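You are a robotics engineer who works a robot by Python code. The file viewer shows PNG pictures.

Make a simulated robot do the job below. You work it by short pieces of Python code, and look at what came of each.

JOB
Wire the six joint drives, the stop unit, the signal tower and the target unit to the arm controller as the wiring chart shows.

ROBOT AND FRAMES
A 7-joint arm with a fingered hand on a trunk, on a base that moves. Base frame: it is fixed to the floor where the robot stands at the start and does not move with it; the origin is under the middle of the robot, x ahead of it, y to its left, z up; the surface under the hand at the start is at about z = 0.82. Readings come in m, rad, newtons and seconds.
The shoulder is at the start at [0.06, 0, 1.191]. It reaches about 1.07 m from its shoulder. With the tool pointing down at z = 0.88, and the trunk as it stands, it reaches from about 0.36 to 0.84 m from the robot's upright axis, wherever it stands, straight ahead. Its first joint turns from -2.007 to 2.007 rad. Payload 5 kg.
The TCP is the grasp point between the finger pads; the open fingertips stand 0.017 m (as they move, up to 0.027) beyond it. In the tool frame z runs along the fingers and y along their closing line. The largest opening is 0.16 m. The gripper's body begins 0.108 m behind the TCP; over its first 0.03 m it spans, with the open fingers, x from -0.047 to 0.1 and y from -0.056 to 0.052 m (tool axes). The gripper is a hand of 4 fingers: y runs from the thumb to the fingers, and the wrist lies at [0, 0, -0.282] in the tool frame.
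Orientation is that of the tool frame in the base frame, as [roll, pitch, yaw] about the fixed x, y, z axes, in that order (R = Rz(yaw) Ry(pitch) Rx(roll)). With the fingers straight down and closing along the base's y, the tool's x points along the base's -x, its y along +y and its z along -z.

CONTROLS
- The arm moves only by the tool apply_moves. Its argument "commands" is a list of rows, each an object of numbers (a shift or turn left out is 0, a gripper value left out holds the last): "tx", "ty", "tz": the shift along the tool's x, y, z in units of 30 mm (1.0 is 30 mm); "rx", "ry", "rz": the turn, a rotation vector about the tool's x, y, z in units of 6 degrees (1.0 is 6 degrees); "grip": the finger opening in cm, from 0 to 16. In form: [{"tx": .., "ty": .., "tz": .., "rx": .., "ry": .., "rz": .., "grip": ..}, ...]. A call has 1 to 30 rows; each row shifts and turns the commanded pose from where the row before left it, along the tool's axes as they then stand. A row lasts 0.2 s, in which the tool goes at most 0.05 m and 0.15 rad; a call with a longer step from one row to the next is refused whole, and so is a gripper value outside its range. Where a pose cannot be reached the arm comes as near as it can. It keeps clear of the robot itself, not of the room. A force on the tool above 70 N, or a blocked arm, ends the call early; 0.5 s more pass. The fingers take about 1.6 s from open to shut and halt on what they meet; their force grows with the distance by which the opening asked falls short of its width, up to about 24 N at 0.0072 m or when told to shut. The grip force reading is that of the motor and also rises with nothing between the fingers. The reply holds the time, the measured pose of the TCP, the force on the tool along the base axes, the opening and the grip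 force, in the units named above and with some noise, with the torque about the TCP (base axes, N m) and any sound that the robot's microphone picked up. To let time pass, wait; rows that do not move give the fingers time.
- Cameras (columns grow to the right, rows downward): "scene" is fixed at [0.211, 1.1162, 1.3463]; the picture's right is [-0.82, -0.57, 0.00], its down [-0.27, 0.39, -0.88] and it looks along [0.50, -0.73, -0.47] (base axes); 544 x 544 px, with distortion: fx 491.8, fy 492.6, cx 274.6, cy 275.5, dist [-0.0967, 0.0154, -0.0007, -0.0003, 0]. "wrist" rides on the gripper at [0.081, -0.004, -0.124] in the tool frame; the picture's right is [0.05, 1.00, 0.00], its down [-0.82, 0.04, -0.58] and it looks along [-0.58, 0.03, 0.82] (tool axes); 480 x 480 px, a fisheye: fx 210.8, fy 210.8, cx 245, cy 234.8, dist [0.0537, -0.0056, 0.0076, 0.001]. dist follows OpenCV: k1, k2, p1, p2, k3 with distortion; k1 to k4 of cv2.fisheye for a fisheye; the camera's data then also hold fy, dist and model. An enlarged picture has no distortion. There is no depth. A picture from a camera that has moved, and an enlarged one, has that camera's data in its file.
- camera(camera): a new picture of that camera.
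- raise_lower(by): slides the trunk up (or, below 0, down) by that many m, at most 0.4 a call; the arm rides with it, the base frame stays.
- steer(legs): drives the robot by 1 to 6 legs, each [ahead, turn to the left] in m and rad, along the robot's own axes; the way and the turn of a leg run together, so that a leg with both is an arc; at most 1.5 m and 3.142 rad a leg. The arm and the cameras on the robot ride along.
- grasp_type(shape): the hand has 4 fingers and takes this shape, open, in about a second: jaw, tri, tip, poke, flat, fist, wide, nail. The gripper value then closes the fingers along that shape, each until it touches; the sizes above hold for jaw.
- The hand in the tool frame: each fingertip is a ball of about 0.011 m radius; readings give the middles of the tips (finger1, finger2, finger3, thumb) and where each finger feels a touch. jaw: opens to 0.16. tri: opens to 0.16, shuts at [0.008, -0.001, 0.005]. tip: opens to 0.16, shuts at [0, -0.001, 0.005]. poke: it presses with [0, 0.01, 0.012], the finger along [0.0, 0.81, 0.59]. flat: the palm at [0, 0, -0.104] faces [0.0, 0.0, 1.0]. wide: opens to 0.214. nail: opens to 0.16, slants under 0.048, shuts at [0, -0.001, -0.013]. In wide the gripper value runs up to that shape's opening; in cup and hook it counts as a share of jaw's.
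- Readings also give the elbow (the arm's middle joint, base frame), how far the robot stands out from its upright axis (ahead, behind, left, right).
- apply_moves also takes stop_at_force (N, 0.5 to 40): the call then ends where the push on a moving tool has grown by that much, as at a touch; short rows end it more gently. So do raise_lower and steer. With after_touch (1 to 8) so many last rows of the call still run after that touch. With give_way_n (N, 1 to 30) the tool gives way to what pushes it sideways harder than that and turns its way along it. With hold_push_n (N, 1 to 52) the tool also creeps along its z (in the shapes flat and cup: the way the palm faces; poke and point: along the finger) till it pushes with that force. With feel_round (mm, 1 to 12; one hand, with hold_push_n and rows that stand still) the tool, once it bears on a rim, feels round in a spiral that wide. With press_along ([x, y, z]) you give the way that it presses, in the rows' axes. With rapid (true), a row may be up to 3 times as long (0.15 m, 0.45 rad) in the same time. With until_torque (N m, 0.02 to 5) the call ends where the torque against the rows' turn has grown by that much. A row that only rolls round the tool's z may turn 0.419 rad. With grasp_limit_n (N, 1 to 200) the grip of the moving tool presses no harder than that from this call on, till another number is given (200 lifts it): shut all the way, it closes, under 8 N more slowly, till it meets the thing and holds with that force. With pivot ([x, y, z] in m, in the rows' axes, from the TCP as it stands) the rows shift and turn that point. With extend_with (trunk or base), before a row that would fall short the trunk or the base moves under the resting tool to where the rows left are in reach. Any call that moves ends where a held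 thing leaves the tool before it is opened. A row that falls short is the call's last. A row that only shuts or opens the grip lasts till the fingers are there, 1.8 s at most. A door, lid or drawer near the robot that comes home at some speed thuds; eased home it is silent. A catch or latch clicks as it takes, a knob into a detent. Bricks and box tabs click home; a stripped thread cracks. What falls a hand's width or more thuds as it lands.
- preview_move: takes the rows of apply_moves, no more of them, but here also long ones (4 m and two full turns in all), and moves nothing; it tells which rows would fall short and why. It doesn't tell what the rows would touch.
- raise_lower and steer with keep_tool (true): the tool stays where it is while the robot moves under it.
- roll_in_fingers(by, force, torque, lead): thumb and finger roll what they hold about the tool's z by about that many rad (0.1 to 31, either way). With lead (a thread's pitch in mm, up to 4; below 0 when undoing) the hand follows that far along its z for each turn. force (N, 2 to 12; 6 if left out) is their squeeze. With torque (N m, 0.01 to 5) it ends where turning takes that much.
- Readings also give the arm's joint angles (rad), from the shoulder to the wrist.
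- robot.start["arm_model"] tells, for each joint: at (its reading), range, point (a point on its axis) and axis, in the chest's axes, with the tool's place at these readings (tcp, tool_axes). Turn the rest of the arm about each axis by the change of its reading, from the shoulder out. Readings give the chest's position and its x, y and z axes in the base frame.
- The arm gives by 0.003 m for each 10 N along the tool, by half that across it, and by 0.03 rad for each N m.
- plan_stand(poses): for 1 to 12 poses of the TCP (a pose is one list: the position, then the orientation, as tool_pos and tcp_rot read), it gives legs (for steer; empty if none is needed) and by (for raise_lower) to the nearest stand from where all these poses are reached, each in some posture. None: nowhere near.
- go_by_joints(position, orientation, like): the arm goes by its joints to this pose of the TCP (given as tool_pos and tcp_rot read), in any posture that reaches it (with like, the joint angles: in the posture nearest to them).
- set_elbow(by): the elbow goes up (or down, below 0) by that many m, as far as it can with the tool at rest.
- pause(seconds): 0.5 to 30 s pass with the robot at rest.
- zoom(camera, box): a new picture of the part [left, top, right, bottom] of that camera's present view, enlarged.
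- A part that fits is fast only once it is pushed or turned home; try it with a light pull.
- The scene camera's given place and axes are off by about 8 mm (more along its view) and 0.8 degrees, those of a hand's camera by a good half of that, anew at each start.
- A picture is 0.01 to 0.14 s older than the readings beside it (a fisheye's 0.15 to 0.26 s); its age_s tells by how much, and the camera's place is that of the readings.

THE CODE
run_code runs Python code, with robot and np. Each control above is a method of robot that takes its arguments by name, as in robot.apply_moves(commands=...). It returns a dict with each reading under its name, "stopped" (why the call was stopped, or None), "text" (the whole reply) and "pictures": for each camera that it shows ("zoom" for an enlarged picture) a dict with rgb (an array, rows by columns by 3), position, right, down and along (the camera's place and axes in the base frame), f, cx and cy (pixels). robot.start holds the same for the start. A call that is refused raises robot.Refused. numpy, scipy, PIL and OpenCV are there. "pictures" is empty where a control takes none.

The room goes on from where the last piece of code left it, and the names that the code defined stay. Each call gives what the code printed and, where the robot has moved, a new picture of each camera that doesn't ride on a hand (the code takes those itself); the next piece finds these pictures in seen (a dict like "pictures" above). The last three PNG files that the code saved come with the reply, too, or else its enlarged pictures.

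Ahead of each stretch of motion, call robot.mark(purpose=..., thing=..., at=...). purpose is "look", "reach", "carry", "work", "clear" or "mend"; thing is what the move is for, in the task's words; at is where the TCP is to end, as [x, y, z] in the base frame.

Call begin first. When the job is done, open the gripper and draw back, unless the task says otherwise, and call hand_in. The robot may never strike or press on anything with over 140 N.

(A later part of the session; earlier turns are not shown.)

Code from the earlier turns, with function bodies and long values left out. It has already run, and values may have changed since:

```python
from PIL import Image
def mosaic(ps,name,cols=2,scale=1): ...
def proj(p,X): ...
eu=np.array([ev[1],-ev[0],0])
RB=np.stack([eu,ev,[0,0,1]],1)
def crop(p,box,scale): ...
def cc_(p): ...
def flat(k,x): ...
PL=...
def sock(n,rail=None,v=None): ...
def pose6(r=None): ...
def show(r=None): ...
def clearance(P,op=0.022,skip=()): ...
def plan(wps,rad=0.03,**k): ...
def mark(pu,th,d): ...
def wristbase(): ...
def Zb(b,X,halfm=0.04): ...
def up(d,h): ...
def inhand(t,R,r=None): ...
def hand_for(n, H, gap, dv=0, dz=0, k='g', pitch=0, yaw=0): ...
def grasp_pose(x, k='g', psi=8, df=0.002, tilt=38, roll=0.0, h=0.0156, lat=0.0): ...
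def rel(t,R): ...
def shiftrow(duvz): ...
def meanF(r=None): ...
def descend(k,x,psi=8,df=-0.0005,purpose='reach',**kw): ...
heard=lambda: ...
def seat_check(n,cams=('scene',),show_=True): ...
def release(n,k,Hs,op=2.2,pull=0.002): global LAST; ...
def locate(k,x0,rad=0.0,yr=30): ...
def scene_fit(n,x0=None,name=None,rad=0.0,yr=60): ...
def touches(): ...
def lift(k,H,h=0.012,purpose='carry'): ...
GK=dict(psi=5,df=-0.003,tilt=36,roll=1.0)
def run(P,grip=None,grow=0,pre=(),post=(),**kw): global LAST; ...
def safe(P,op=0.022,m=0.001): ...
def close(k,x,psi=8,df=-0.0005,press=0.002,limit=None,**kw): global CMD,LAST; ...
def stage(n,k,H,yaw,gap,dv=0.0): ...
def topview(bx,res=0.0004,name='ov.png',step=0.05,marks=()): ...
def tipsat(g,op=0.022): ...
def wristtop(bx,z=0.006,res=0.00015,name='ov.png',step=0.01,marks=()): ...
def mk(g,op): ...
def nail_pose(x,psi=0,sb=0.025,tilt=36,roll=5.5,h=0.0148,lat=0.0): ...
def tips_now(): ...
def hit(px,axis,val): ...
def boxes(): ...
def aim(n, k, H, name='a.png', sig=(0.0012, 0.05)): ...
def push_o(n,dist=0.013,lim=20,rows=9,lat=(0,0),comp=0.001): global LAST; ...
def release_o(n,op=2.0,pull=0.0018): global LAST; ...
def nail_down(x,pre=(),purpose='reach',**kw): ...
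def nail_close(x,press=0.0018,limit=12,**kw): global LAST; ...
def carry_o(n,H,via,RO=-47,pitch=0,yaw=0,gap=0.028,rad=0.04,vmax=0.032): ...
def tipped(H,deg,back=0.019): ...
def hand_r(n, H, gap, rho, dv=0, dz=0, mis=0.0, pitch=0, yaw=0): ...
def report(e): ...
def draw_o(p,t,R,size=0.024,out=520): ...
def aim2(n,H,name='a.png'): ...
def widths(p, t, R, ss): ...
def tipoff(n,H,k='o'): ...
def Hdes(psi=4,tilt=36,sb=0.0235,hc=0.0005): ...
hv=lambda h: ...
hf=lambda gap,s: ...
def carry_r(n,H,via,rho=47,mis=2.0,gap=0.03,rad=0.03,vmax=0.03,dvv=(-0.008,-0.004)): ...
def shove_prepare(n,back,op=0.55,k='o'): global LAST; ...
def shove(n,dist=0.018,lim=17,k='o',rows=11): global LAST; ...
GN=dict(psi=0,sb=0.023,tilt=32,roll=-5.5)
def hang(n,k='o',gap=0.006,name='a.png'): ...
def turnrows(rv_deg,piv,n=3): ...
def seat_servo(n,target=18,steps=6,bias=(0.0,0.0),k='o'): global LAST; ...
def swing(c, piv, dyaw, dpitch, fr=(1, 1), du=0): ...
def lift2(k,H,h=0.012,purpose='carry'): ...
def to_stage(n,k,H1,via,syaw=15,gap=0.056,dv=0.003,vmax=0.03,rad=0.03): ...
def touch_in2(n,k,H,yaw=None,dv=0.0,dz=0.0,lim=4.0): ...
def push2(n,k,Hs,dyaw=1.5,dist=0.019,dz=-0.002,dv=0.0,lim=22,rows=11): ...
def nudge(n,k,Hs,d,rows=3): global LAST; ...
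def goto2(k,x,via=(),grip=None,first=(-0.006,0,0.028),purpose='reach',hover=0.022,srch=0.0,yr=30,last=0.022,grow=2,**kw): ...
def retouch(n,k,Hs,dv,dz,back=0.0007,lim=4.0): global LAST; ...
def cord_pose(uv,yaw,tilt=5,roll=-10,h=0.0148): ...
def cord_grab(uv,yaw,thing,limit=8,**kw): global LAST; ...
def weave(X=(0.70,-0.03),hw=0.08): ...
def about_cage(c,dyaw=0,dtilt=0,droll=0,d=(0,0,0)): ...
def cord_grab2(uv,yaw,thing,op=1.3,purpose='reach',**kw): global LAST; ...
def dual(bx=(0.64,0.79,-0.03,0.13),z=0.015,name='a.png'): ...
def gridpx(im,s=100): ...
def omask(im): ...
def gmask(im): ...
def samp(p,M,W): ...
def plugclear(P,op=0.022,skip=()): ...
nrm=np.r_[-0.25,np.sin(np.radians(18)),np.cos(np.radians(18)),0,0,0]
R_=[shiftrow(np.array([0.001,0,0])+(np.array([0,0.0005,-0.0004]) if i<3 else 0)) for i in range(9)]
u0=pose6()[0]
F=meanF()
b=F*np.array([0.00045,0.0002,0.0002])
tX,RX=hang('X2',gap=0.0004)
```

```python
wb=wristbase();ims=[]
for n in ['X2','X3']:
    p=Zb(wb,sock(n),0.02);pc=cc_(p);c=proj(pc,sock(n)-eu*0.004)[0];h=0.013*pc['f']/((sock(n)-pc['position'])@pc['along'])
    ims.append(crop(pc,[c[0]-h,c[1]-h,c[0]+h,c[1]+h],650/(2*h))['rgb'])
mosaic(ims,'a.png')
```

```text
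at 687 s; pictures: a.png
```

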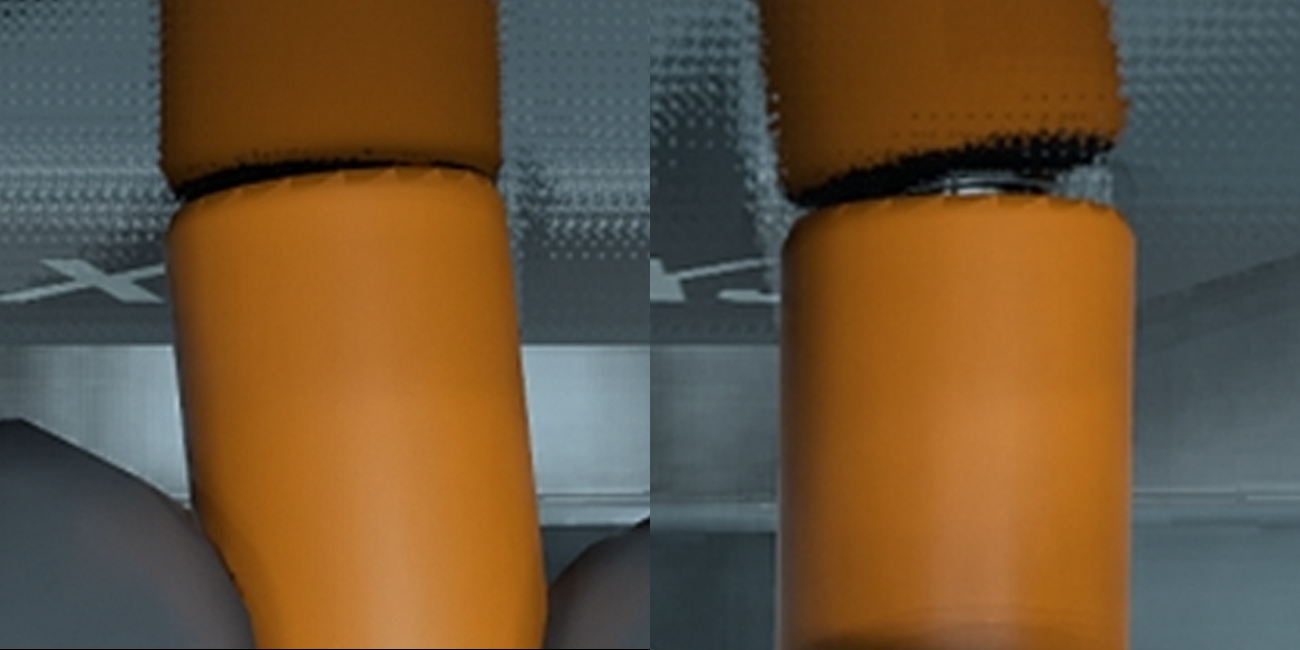

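```python
t3,R3=hang('X3',gap=0.001)
for rho in(0,4,8,12):
    H3_=Hdes(psi=2,sb=0.037);d3=hand_r('X3',H3_,0.001,rho,mis=2,dv=0.002)
    print(rho,d3.round(4),clearance([d3],0.013),plugclear([d3],0.013),'| shut',clearance([d3+[0.003,0,0,0,0,0]],0.005),plugclear([d3+[0.003,0,0,0,0,0]],0.005))
```

```text
front [-0.5  0.4  0. ] ang [-6.6 -2.8  1.9] [65, 19] [1.  1.4 1. ]
0 [ 0.8175  0.0015  0.87   -4.0433 36.      0.    ] {} {'X2': -0.0006, 'X3': 0.0001} | shut {'table': 0.0179, 'units': 0.0066} {'X2': 0.0019, 'LAMP': -0.0001, 'X3': -0.0049}
4 [ 0.8175  0.0019  0.87   -4.053  36.2795 -3.99  ] {} {'X2': -0.0026, 'X3': 0.0001} | shut {'units': 0.0066} {'X2': -0.0005, 'LAMP': 0.0002, 'X3': -0.0049}
8 [ 0.8175  0.0022  0.8699 -4.0825 36.5617 -7.98  ] {} {'X2': -0.0053, 'X3': 0.0001} | shut {'units': 0.0066} {'X2': -0.0029, 'LAMP': -0.0033, 'X3': -0.0049}
12 [  0.8175   0.0025   0.8698  -4.1324  36.8495 -11.9697] {} {'X2': -0.008, 'X3': 0.0002} | shut {'units': 0.0066} {'X2': -0.0052, 'LAMP': -0.0039, 'X3': -0.0049}
at 687 s; pictures: a.png
```

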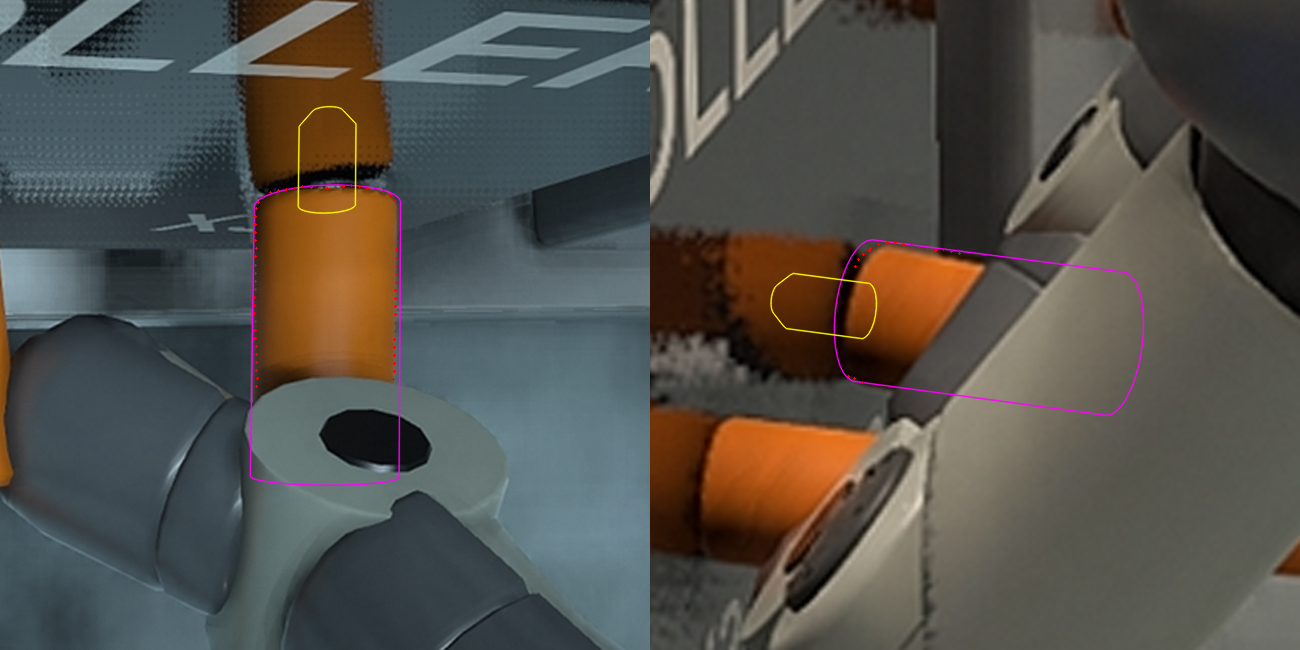

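```python
H3_=Hdes(psi=2,sb=0.038);d3=hand_r('X3',H3_,0.001,3,mis=2,dv=0.003)
c=pose6();mark('clear','X2 plug',c+nrm*0.026)
LAST=robot.apply_moves(commands=[shiftrow([0.001,0,0]),{'grip':1.9}])
c=pose6();hov=d3+[-0.005,0,0.02,0,0,0]
P=safe(plan([c+nrm*0.032,d3+[-0.006,0.004,0.034,0,0,0],hov],vmax=0.014,wmax=0.1,ease=1,rad=0.015),0.019);print(plugclear(P[2:],0.015))
mark('mend','X3 plug, to press it home again',d3);run(P,grip=1.4,grow=4,post=[{'tx':0}]);show()
t3,R3=hang('X3',gap=0.001);rel(t3,R3)
```

```text
rows 8 {'ctl': 0.0104}
{'X2': 0.0111, 'X3': 0.0108}
t 690.6 pose [ 0.8127  0.0043  0.8892 -3.9446 36.268  -2.9853] F(uvz) [0.5 0.5 0. ] w 0.0142 gf 0.0 stop None
  q [0.044, 0.496, -0.457, 1.623, 0.545, 0.609, 0.606] tips [[0.0303, 0.1238, -0.0139], [-0.0002, 0.0169, 0.0058], [-0.0297, 0.1252, -0.0145], [0.0001, -0.0195, 0.004]]
  torque: [0.0, 0.0, -0.02] | joints allow a turn about the tool's z of: [2.967, -4.712]
front [ 0.9 -0.5 -0.4] ang [-3.1  3.4 -0.1] [91, 66] [0.6 0.6 0.3]
  finger [-42.7 -14.   22.8] thumb [-42.9  22.5  22.6] psi 0.9
at 691 s; pictures: scene, a.png
```

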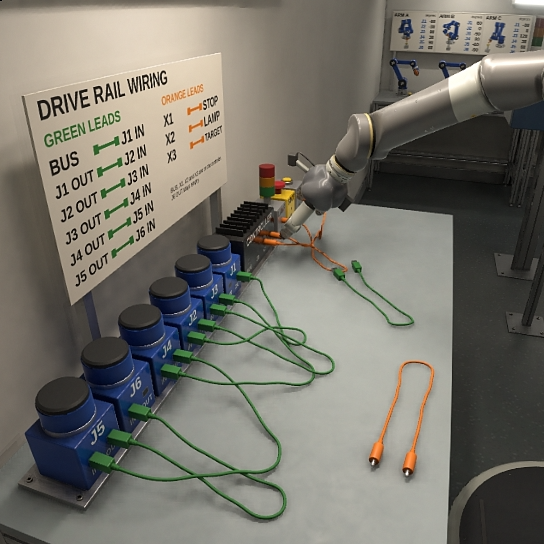

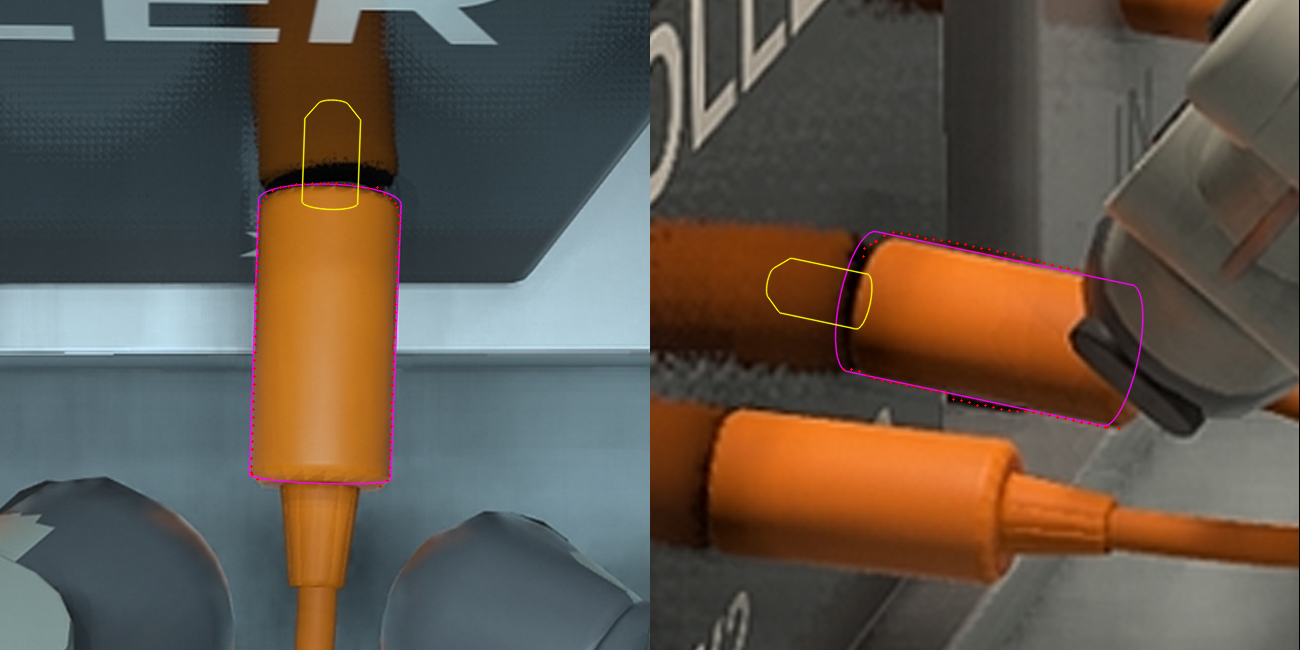

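```python
c=pose6();dl=RB.T@(R3@np.array([0.0052,-0.0034,-0.0222]));e=c+np.r_[dl,0,0,0];print(dl,e-d3)
P=plan([e+[-0.002,0,0.008,0,0,0],e],vmax=0.006,ease=1,rad=0.005)
run(P,post=[{'tx':0}],stop_at_force=3);show()
t3,R3=hang('X3',gap=0.0006);rel(t3,R3)
```

```text
[ 0.0063 -0.0038 -0.0218] [ 0.0025 -0.0023 -0.0026  0.1042  0.0585  0.0072]
t 692.1 pose [ 0.8183 -0.0002  0.8685 -3.9213 36.2697 -3.0315] F(uvz) [0.4 0.4 0.5] w 0.0143 gf 0.0 stop None
  q [0.075, 0.532, -0.426, 1.618, 0.59, 0.576, 0.576] tips [[0.0303, 0.1238, -0.0139], [-0.0002, 0.0169, 0.0058], [-0.0297, 0.1252, -0.0145], [0.0001, -0.0195, 0.004]]
  torque: [0.02, 0.0, 0.02] | joints allow a turn about the tool's z of: [2.967, -4.712]
front [-0.3 -0.7 -0.6] ang [-3.2  2.4 -0.1] [91, 59] [0.7 0.6 0.2]
  finger [-36.9 -17.9   1.3] thumb [-37.3  18.5   1.1] psi 0.8
at 692 s; pictures: scene, a.png
```

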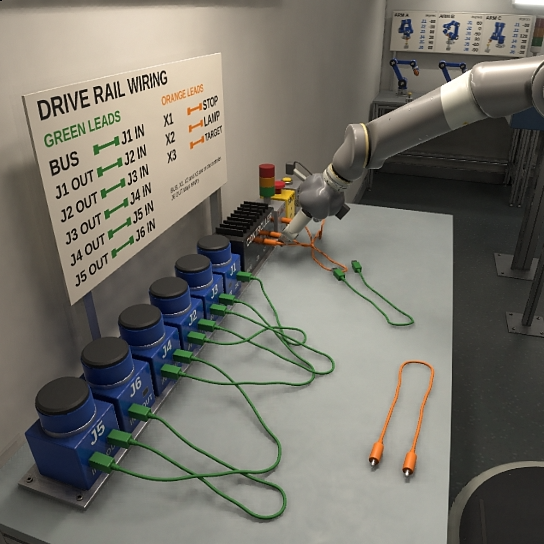

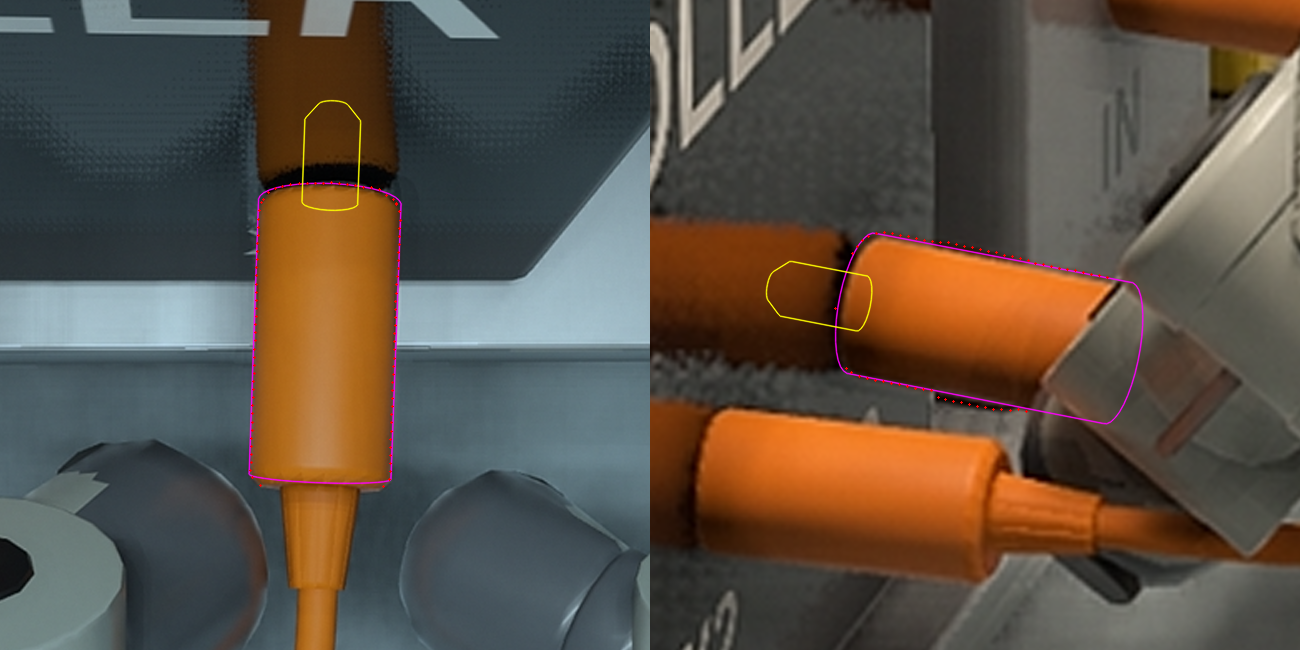

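```python
mark('mend','X3 plug, press it home',pose6()+[0.002,-0.0015,0,0,0,0])
LAST=robot.apply_moves(commands=[shiftrow([0.001,-0.0003,-0.0006]),{'grip':0}],grasp_limit_n=200);print(meanF().round(1),LAST['gripper_width'],touches())
R_=[shiftrow(np.array([0.001,0,0])+(np.array([0,-0.0003,0.0003]) if i<3 else 0)) for i in range(8)]
u0=pose6()[0];LAST=robot.apply_moves(commands=R_+[{'tx':0}],stop_at_force=14);print('went %.1f'%((pose6()[0]-u0)*1e3),heard());show()
t3,R3=hang('X3',gap=0.0003);rel(t3,R3)
```

```text
[-0.8  0.8  0.4] 0.0028 [None, [0.0008, 0.0019, 0.0052], None, [0.0024, -0.0044, 0.0037]]
went 1.4 []
t 695.7 pose [ 0.8207 -0.0004  0.8677 -3.9213 36.2697 -3.0315] F(uvz) [-5.5  0.2  1.5] w 0.0034 gf 23.6 stop stopped in row 8: the force on the tool changed by as much as was asked; the commanded pose now lies on the row's line, as far along as the tool got
  q [0.077, 0.541, -0.428, 1.604, 0.586, 0.583, 0.578] tips [[0.0295, 0.0955, 0.0042], [-0.0002, 0.0086, 0.0053], [-0.0311, 0.0948, 0.0043], [0.0006, -0.0143, 0.0031]]
  torque: [-0.04, 0.03, 0.07] | touch: [-, [0.001, 0.0016, 0.0056], -, [0.0033, -0.0051, 0.0056]] | joints allow a turn about the tool's z of: [2.793, -4.712] | stopped in row 8: the force on the tool changed by as much as was asked; the commanded pose now lies on the row's line, as far along as the tool got
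front [2.5 0.4 0.3] ang [-0.6  0.3 -0.5] [72, 62] [1.2 0.6 0.3]
  finger [-37.9  -9.2  -1.9] thumb [-37.2  13.8  -0.7] psi 3.3
at 696 s; pictures: scene, a.png
```

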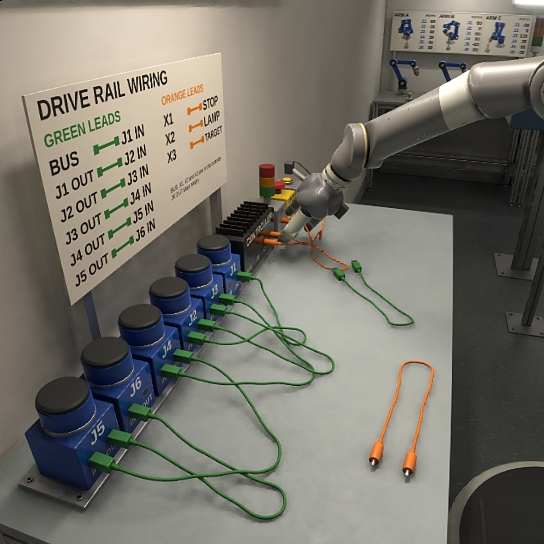

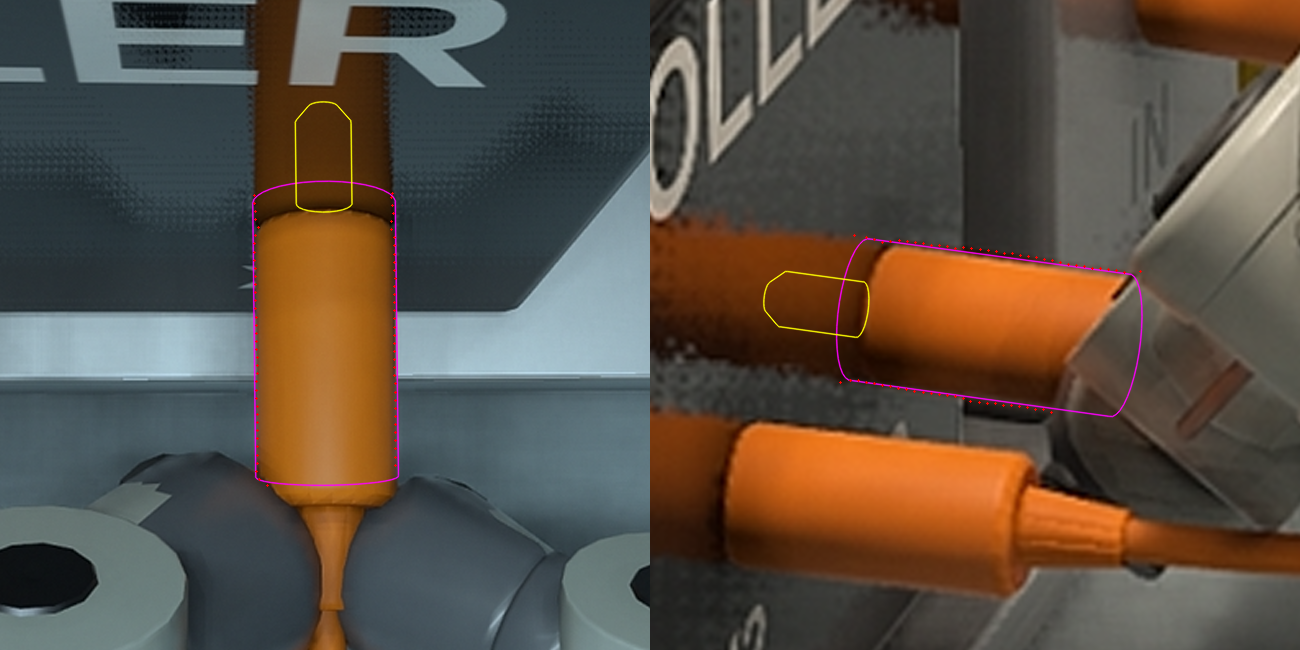

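```python
mark('clear','X3 plug',up(pose6(),0.03))
LAST=robot.apply_moves(commands=[shiftrow([-0.002,0,0]),{'grip':1.5}])
PL['G6a']=np.array([0.685,0.0645,-53.0]);PL['G6b']=np.array([0.6505,0.016,-67.0])
hv=up(grasp_pose(PL['G6a'],'g',**GK),0.022);print(hv)
x=goto2('g',PL['G6a'],[np.r_[0.76,0.03,0.915,-22,36,0]],grip=2.1,first=(-0.010,0,0.032),last=.025,srch=0.004,grow=3,**GK)
rel(*flat('g',x));print(tipsat(grasp_pose(x,'g',**GK),0.021))
wristtop((0.60,0.72,0.0,0.14),z=0.006,res=0.0002,name='a.png',marks=mk(grasp_pose(x,'g',**GK),0.021))
```

```text
[  0.669    0.086    0.8601 -58.      36.       1.    ]
rows 11 {}
t 699.8 pose [  0.6696   0.0838   0.8589 -57.8514  35.7615   1.19  ] F(uvz) [0.6 0.2 1.2] w 0.0201 gf 0.0 stop None
  q [-1.005, 0.693, -1.354, 1.998, 0.229, 0.632, 2.044] tips [[0.0307, 0.1236, -0.0149], [-0.0001, 0.021, 0.007], [-0.0297, 0.1257, -0.0156], [0.0002, -0.0229, 0.0045]]
  torque: [0.01, 0.0, 0.03] | joints allow a turn about the tool's z of: [2.094, -5.934]
search [  0.687   0.065 -53.   ] 0.99
plug [  0.6867   0.064  -51.5913] rms 0.59 n 94
  finger [-24.4 -22.3  26.4] thumb [-20.9  21.4  29.5] psi 6.3
{'f': array([0.6547, 0.0707, 0.0134]), 'th': array([0.6915, 0.0961, 0.0155]), 'nail': array([ 0.697 ,  0.0961, -0.0015]), 'i1': array([0.576 , 0.0037, 0.0455]), 'i3': array([0.5498, 0.0446, 0.0102]), 'i3h': array([ 0.5803,  0.0514, -0.0047])}
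at 700 s; pictures: scene, a.png
```

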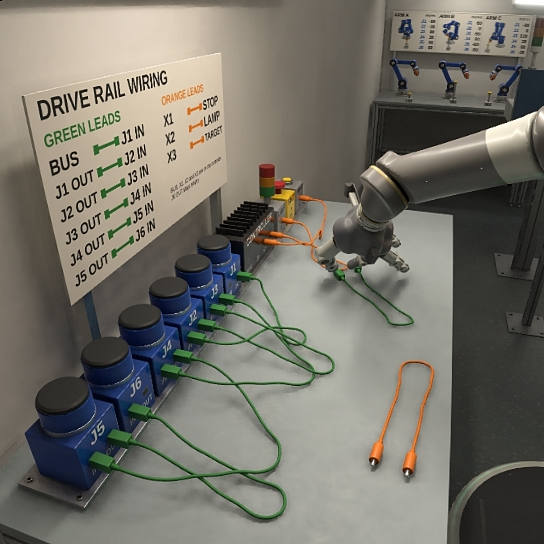

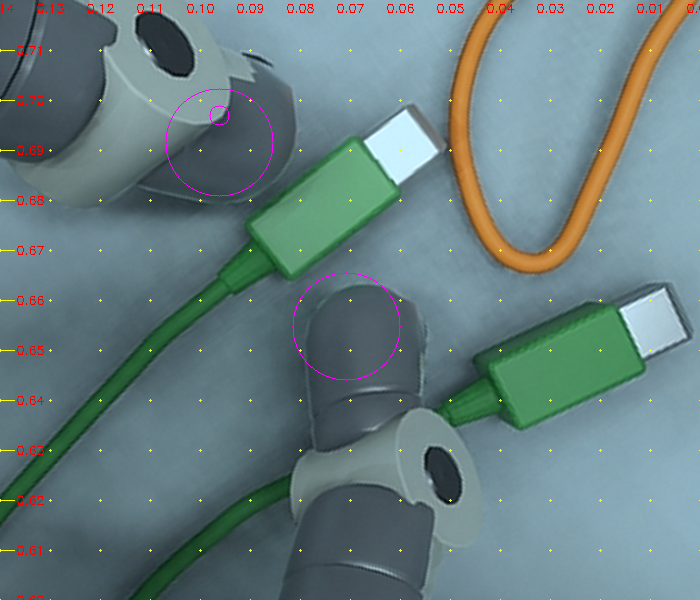

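```python
g=descend('g',x,**GK)
x,H0=close('g',x,press=0.002,limit=12,**GK)
H1,pw=lift('g',H0);show()
Image.fromarray(pw['rgb']).save('b.png')
```

```text
down: dz 1.5 True ['touch: [-, -, -, [-0.0081, -0.0255, 0.019]]']
plug [  0.6868   0.0625 -51.7419] rms 0.67 n 94
  finger [-26.3 -19.6   7.3] thumb [-23.6  24.2  10. ] psi 5.2
  xy error [-0.1 -2.2]
plug [  0.6866   0.0646 -49.8101] rms 2.31 n 74
  finger [-25.4 -12.8   7.9] thumb [-22.2  19.8   9.2] psi 7.0
  w 0.011 gf 11.8 F [-0.3  1.1  7.5]
  normals down: finger 6 thumb 9 w 0.0106 gf 5.8
  finger [-24.7 -14.7   7.5] thumb [-22.4  19.7   9.2] psi 6.3
t 704.7 pose [  0.6696   0.088    0.8487 -56.9419  36.0982   0.5367] F(uvz) [-0.2  0.5 -0.2] w 0.0106 gf 5.8 stop None
  q [-1.005, 0.703, -1.34, 2.009, 0.243, 0.607, 2.039] tips [[0.0303, 0.0942, 0.004], [0.0003, 0.015, 0.0063], [-0.03, 0.1042, 0.0007], [0.0, -0.0194, 0.0042]]
  torque: [-0.01, -0.02, -0.02] | touch: [-, [-0.0015, 0.0061, 0.0062], -, [-0.0012, -0.0088, 0.0052]] | joints allow a turn about the tool's z of: [2.094, -5.934]
at 705 s; pictures: scene, b.png
```

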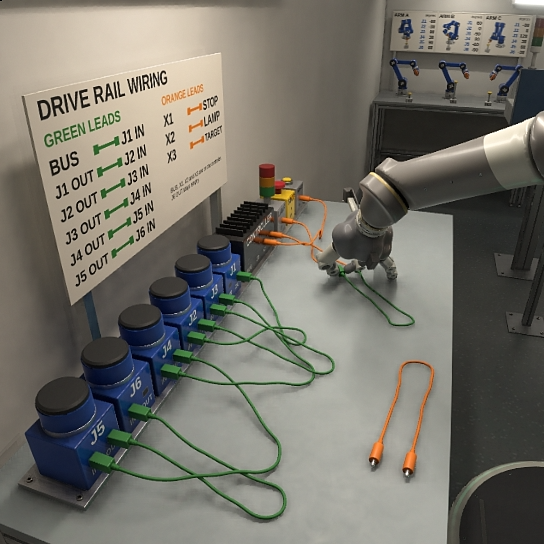

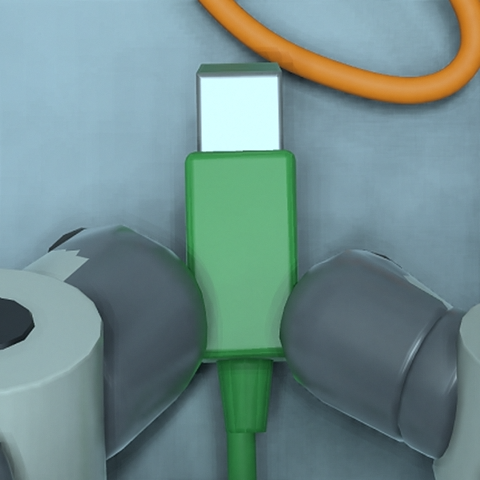

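```python
n='J1I';c=pose6()
d=stage(n,'g',H1,12,0.052,dv=0.003);print(d,plugclear([d],0.01),plugclear([hand_for(n,H1,0.0,k='g',yaw=-2.5)],0.01),clearance([hand_for(n,H1,0.0,k='g',yaw=-2.5)],0.01))
via=[np.r_[0.672,0.10,0.888,-54,36,0],np.r_[0.715,0.215,0.897,-8,36,0],lambda d:d+[-0.012,-0.003,0.016,-2,0,0]]
H2,ds=to_stage(n,'g',H1,via,syaw=12,gap=0.052,dv=0.003);show()
H3,tip=aim(n,'g',H2,sig=(np.array([.0008,.0008,.001]),np.array([.02,.12,.02])))
```

```text
[ 0.7798  0.2507  0.878   5.6464 36.2101  0.3043] {'J1O': 0.0159} {'J3O': 0.0074, 'J1O': 0.0028} {'drives': 0.0094, 'cyl': 0.0144, 'ctl': 0.0036, 'fins': 0.014}
stage [ 0.7798  0.2507  0.878   5.6464 36.2101  0.3043] ins yaw -0.1
rows 14 {'table': 0.0047}
q 0.93 0.0 0.0014 [ 0.0005 -0.      0.    ] 58 [0.0001 0.0006 0.0001] [None, [-0.0005, 0.0072, 0.0061], None, [-0.0009, -0.0084, 0.0068]] 10.7 708.3
  normals down: finger 7 thumb 18 w 0.0097 gf 10.7
t 708.3 pose [ 0.7796  0.2503  0.8819  5.783  36.0419  0.6761] F(uvz) [-0.4 -0.2  0.2] w 0.0097 gf 10.7 stop None
  q [-0.44, 0.36, -0.553, 1.859, 0.527, 0.473, 0.848] tips [[0.031, 0.094, 0.005], [0.0002, 0.0145, 0.0054], [-0.0294, 0.0934, 0.0053], [0.0005, -0.0176, 0.0042]]
  mean force: [0.14, 0.05, -0.12] | torque: [-0.03, 0.01, -0.02] | touch: [-, [-0.0005, 0.0072, 0.0061], -, [-0.0009, -0.0084, 0.0068]] | joints allow a turn about the tool's z of: [2.793, -5.061]
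socket [(0.94, array([-0.6,  0. , -0.3])), (0.9, array([ 0.1,  0.1, -0.1]))] 
 tip [-40.6   9.1   2.5] moved [-0.5 -0.  -1.1] ang [ 9.5 -1.  -0.2] was [ 9.3 -0.1  0.4] sd [0.1 0.1 0.1] [1.  0.8 0.4] [56, 43]
at 708 s; pictures: scene, b.png, a.png
```

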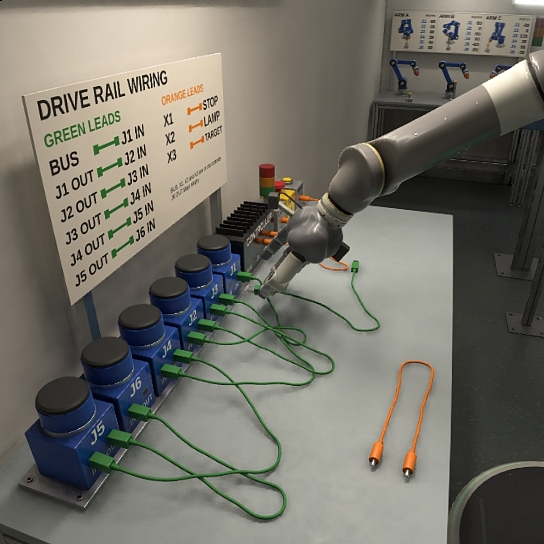

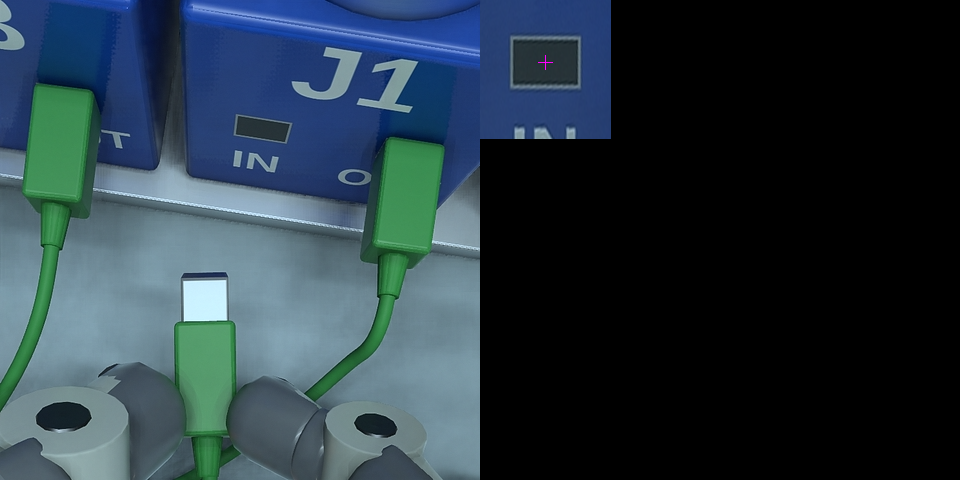

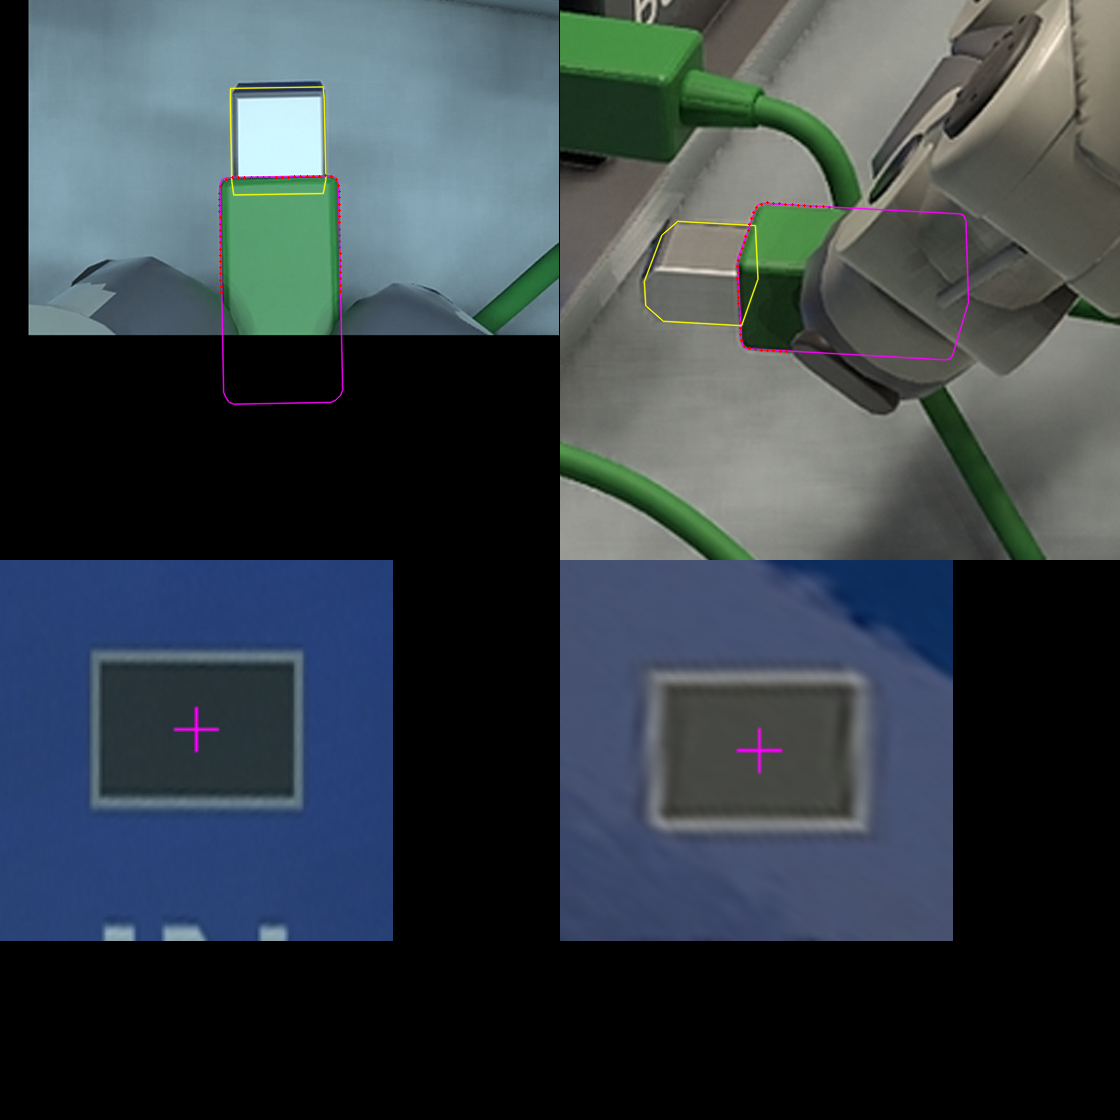

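```python
Hh=(H3[0],H2[1]);e=hand_for(n,Hh,0.0,k='g',yaw=-2.5);print(e,clearance([e],0.01),plugclear([e],0.01))
Hs=touch_in2(n,'g',Hh,yaw=-2.5,dz=0.0008)
```

```text
[ 0.8321  0.2488  0.8791 -6.0443 36.2104  0.3046] {'drives': 0.0099, 'cyl': 0.0149, 'ctl': -0.0015, 'fins': 0.009} {'J3O': 0.0088, 'J1O': 0.0026}
11 {'ctl': 0.0103} yaw -2.5
[0.8185 0.2486 0.8779] F [-1.3  0.  -0.1] gf 11.4 w 0.0099 slip [-0. -0.  0.] gap 13.2 ['mean force: [-1.28, -0.34, -0.13]', 'torque: [0.0, 0.01, -0.03]', 'touch: [-, [-0.0017, 0.0069, 0.0056], -, [-0.0015, -0.0074, 0.007]]', 'a touch in row 9; it went on from row 12']
  normals down: finger 10 thumb 19 w 0.0099 gf 11.4
[-0.8 -1.2 -1. ] 711.8
at 712 s; pictures: scene, b.png
```

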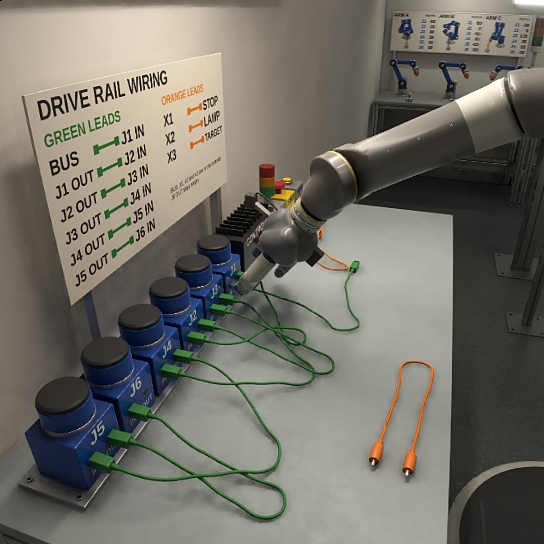

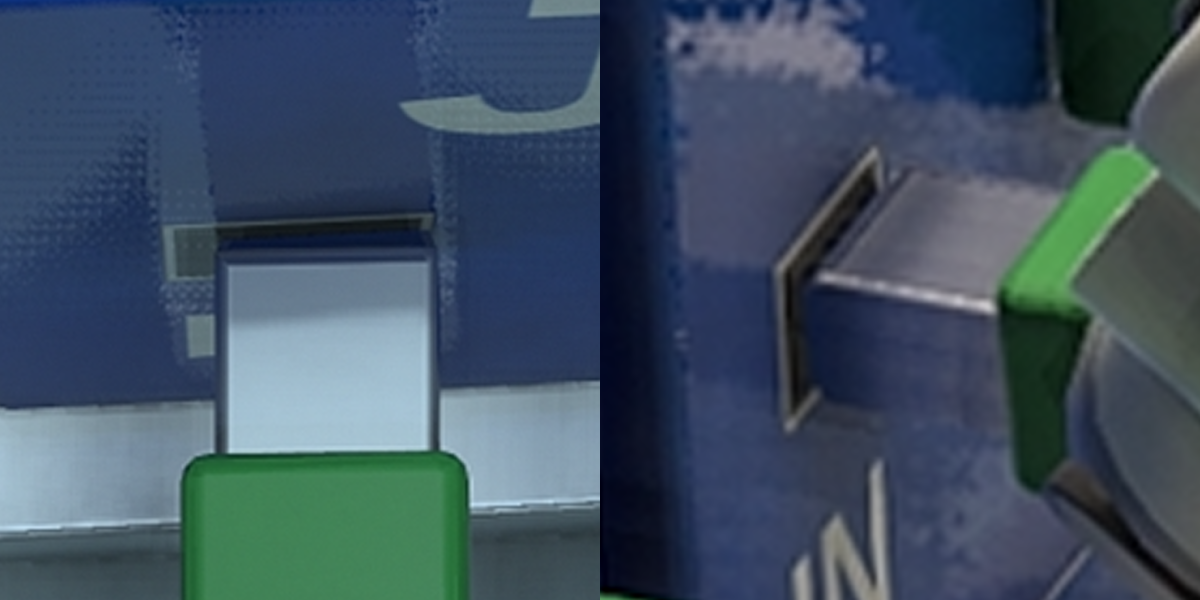

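```python
retouch(n,'g',Hs,0.0016,0.0005)
```

```text
went 3.2
[0.8216 0.2494 0.8798] F [-1.8 -0.5 -0.1] gf 10.7 w 0.0096 slip [-0.2 -0.1  0. ] gap 10.1 ['mean force: [-1.57, -0.99, -0.14]', 'torque: [0.0, 0.02, 0.0]', 'touch: [-, [-0.0008, 0.0076, 0.006], -, [-0.0024, -0.0079, 0.0061]]', 'a touch in row 8; it went on from row 10']
  normals down: finger 9 thumb 18 w 0.0096 gf 10.7
at 715 s; pictures: scene, b.png
```

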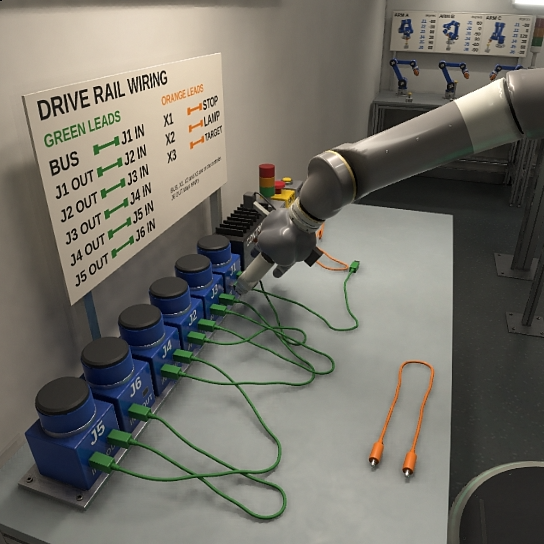

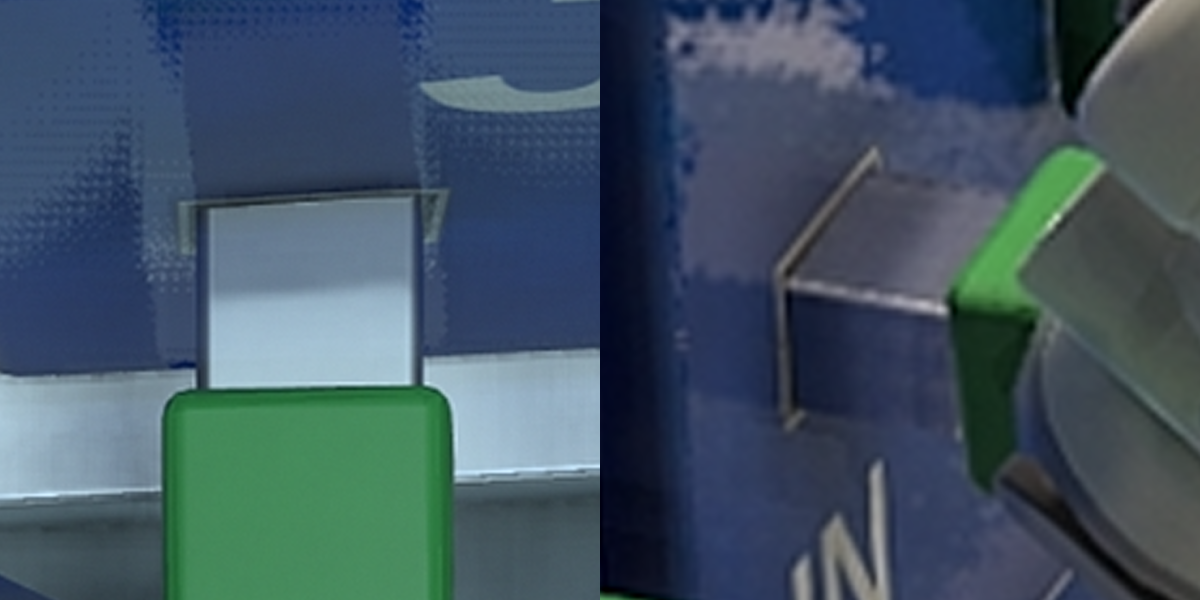

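```python
print(push2(n,'g',Hs,dyaw=0.4,dv=-0.0013,dz=-0.002,dist=0.019,lim=23))
```

```text
[0.8337 0.251  0.8789] F [-20.    1.9   4. ] gf 23.9 w 0.0108 slip [-1.6  0.2  0. ] gap -0.4 ['mean force: [-19.66, -3.92, 4.03]', 'torque: [-0.01, 0.01, -0.2]', 'touch: [[0.0367, 0.0934, 0.0092], [-0.0013, 0.009, 0.0058], -, [-0.0008, -0.0083, 0.0064]]', 'heard: snap']
  normals down: finger 14 thumb 17 w 0.0108 gf 23.9
['heard: snap']
at 717 s; pictures: scene, b.png
```

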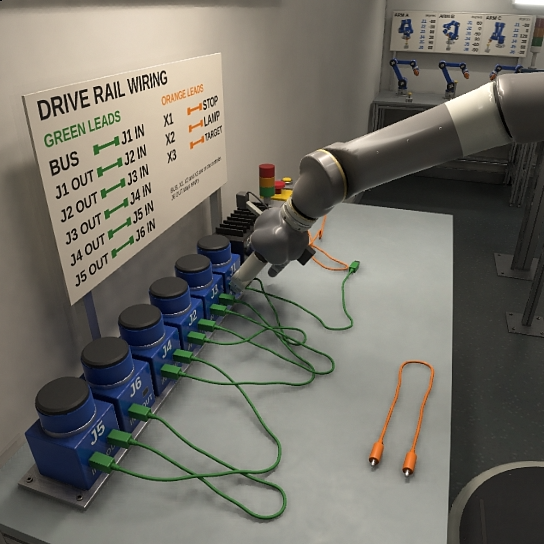

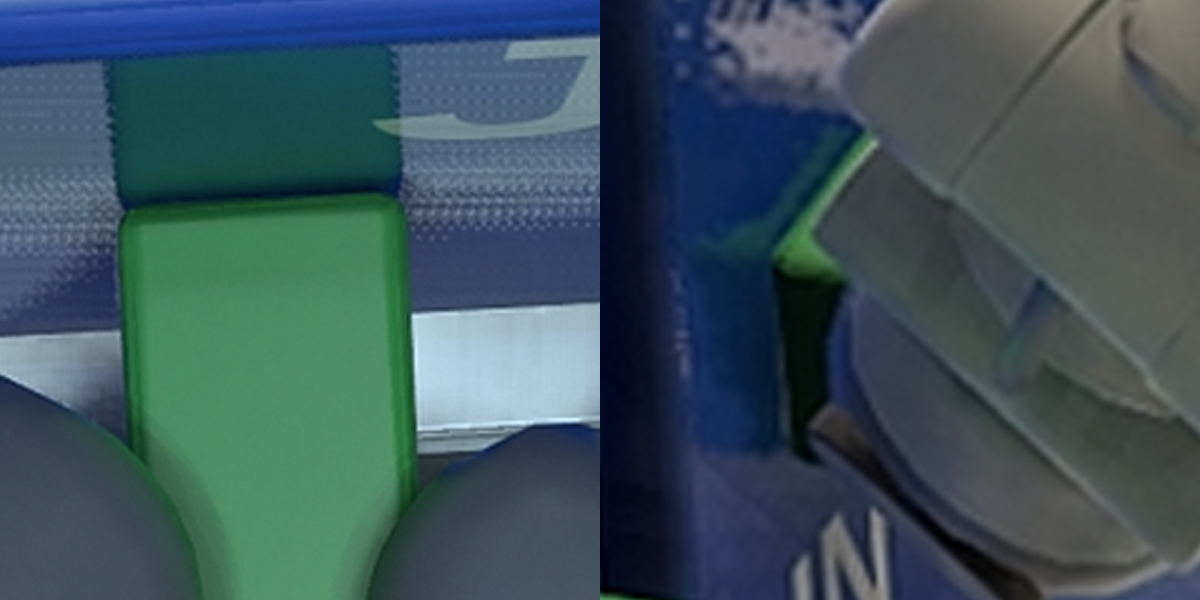

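```python
release(n,'g',inhand(sock(n),RB),op=1.9)
PL['O2a']=scene_fit('O2a');PL['O2b']=scene_fit('O2b')
c=pose6();g=nail_pose(PL['O2a'],**GN);print(g)
hv=up(g,0.085)
P=safe(plan([c+[-0.008,0,0.03,0,0,0],np.r_[0.75,0.29,0.935,12,35,0],hv],rad=0.04),0.02,m=-0.004);print(clearance(P[2:]),plugclear(P[2:]))
mark('reach','orange lead plug for STOP',g);run(P,post=[{'tx':0}])
LAST=robot.grasp_type(shape='nail');show()
im=seat_check('J1I');Image.fromarray(im).save('b.png')
topview((0.44,0.88,-0.10,0.62),res=0.0006,name='ov.png')
```

```text
[0.8322 0.249  0.8781] F [ 2.2  0.2 -0.2] gf 23.9 w 0.0107 slip [0.8 2.2 0. ] gap 0.7 ['torque: [0.06, -0.03, -0.03]', 'touch: [[0.0372, 0.0943, 0.0095], [-0.0012, 0.0066, 0.006], -, [-0.0013, -0.0082, 0.0058]]']
O2a scene [ 0.5365  0.5512 84.6961] rms 0.58 76 of 99 was [ 0.5365  0.5512 84.7509]
O2b scene [ 0.4929  0.5554 84.6854] rms 0.45 76 of 100 was [ 0.4929  0.5552 84.6744]
[ 0.5379  0.5351  0.8246 84.6961 32.     -5.5   ]
rows 15 {'drives': 0.0135, 'cyl': 0.0185, 'ctl': 0.0171}
{} {}
t 723.8 pose [ 0.5367  0.536   0.9091 84.6416 31.7268 -5.3957] F(uvz) [0.2 0.1 0.1] w 0.1599 gf 0.1 stop None
  q [-0.627, 0.087, -0.271, 2.054, 0.461, 0.895, -0.218] tips [[0.0309, 0.122, -0.0128], [-0.0003, 0.0892, 0.007], [-0.0308, 0.1254, -0.0153], [0.0002, -0.0903, 0.0068]]
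  torque: [0.03, -0.01, 0.01]
J1I seat: front [-0.3 -0.1  0.1] ang [-0.3 -0.1  1.2] sd 0.26 [99]
at 724 s; pictures: scene, b.png, ov.png
```

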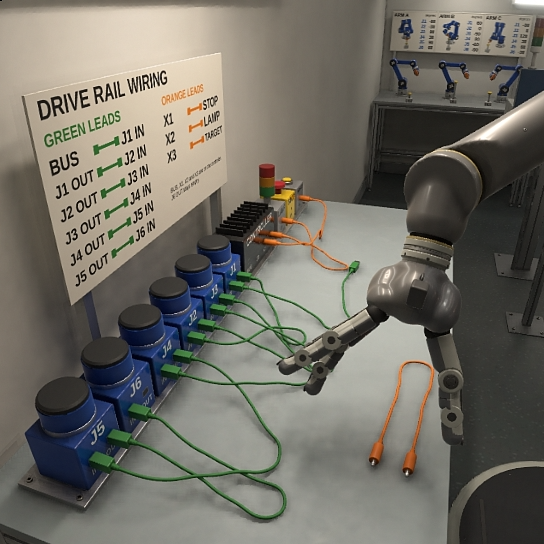

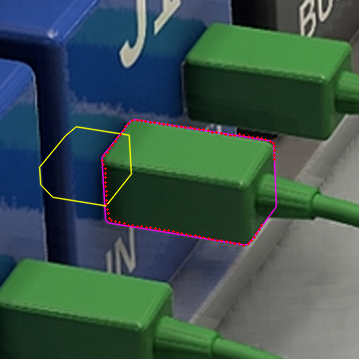

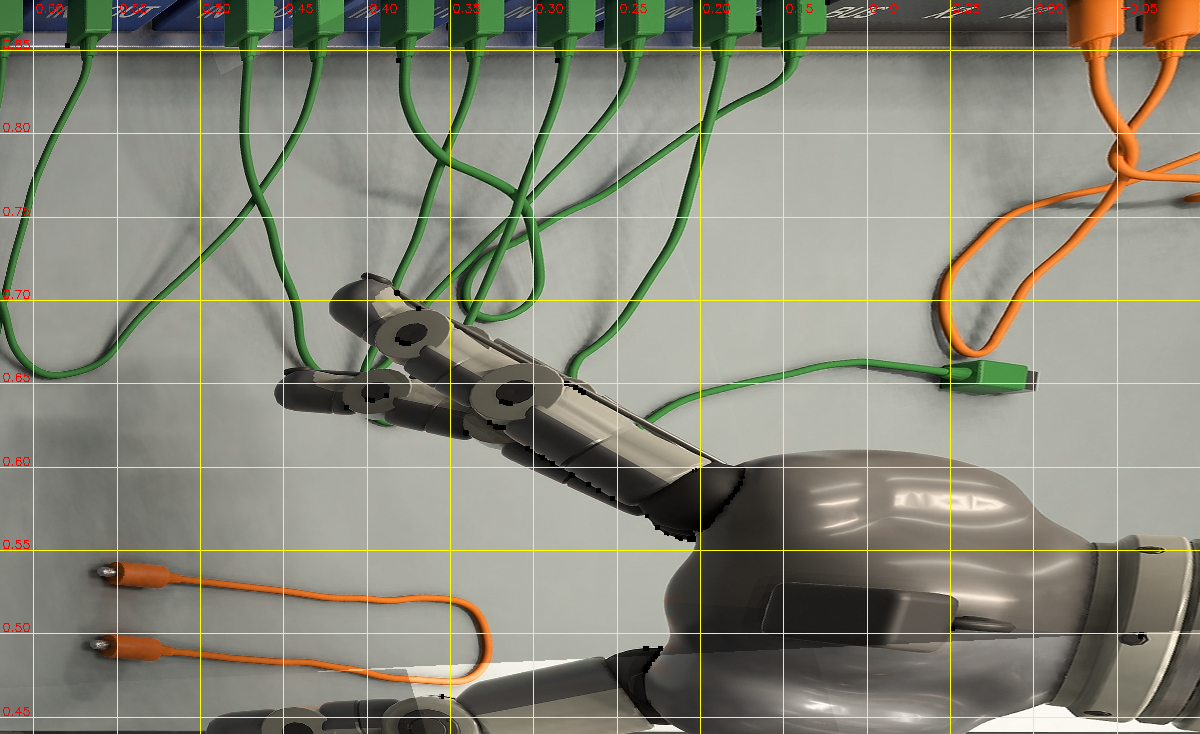

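```python
xa=PL['O2a'];g=nail_pose(xa,**GN)
P=safe(plan([up(g,0.03),up(g,0.020)],vmax=0.012,ease=1),0.022)
run(P,grip=2.2,post=[{'tx':0}]*1);show()
xa,p=locate('o',xa);rel(*flat('o',xa))
```

```text
rows 7 {}
t 725.9 pose [ 0.5356  0.5335  0.8453 84.6079 32.4133 -5.307 ] F(uvz) [-2.2 -0.4  3.1] w 0.0685 gf 5.4 stop None
  q [-0.581, 0.18, -0.243, 2.136, 0.677, 0.775, -0.407] tips [[0.0301, 0.1224, -0.0117], [-0.0001, 0.0242, -0.0117], [-0.0308, 0.1254, -0.0153], [0.0002, -0.0617, 0.0045]]
  torque: [-0.02, 0.2, 0.0] | touch: [-, -, -, [-0.0039, -0.0526, 0.0097]] | joints allow a turn about the tool's z of: [4.712, -2.618]
plug [ 0.5359  0.5519 84.4287] rms 1.14 n 89
  finger [-24.6 -24.7  30.9] thumb [-15.9  59.6   9.5] psi -0.2
at 727 s; pictures: scene, 2422_zoom.png
```

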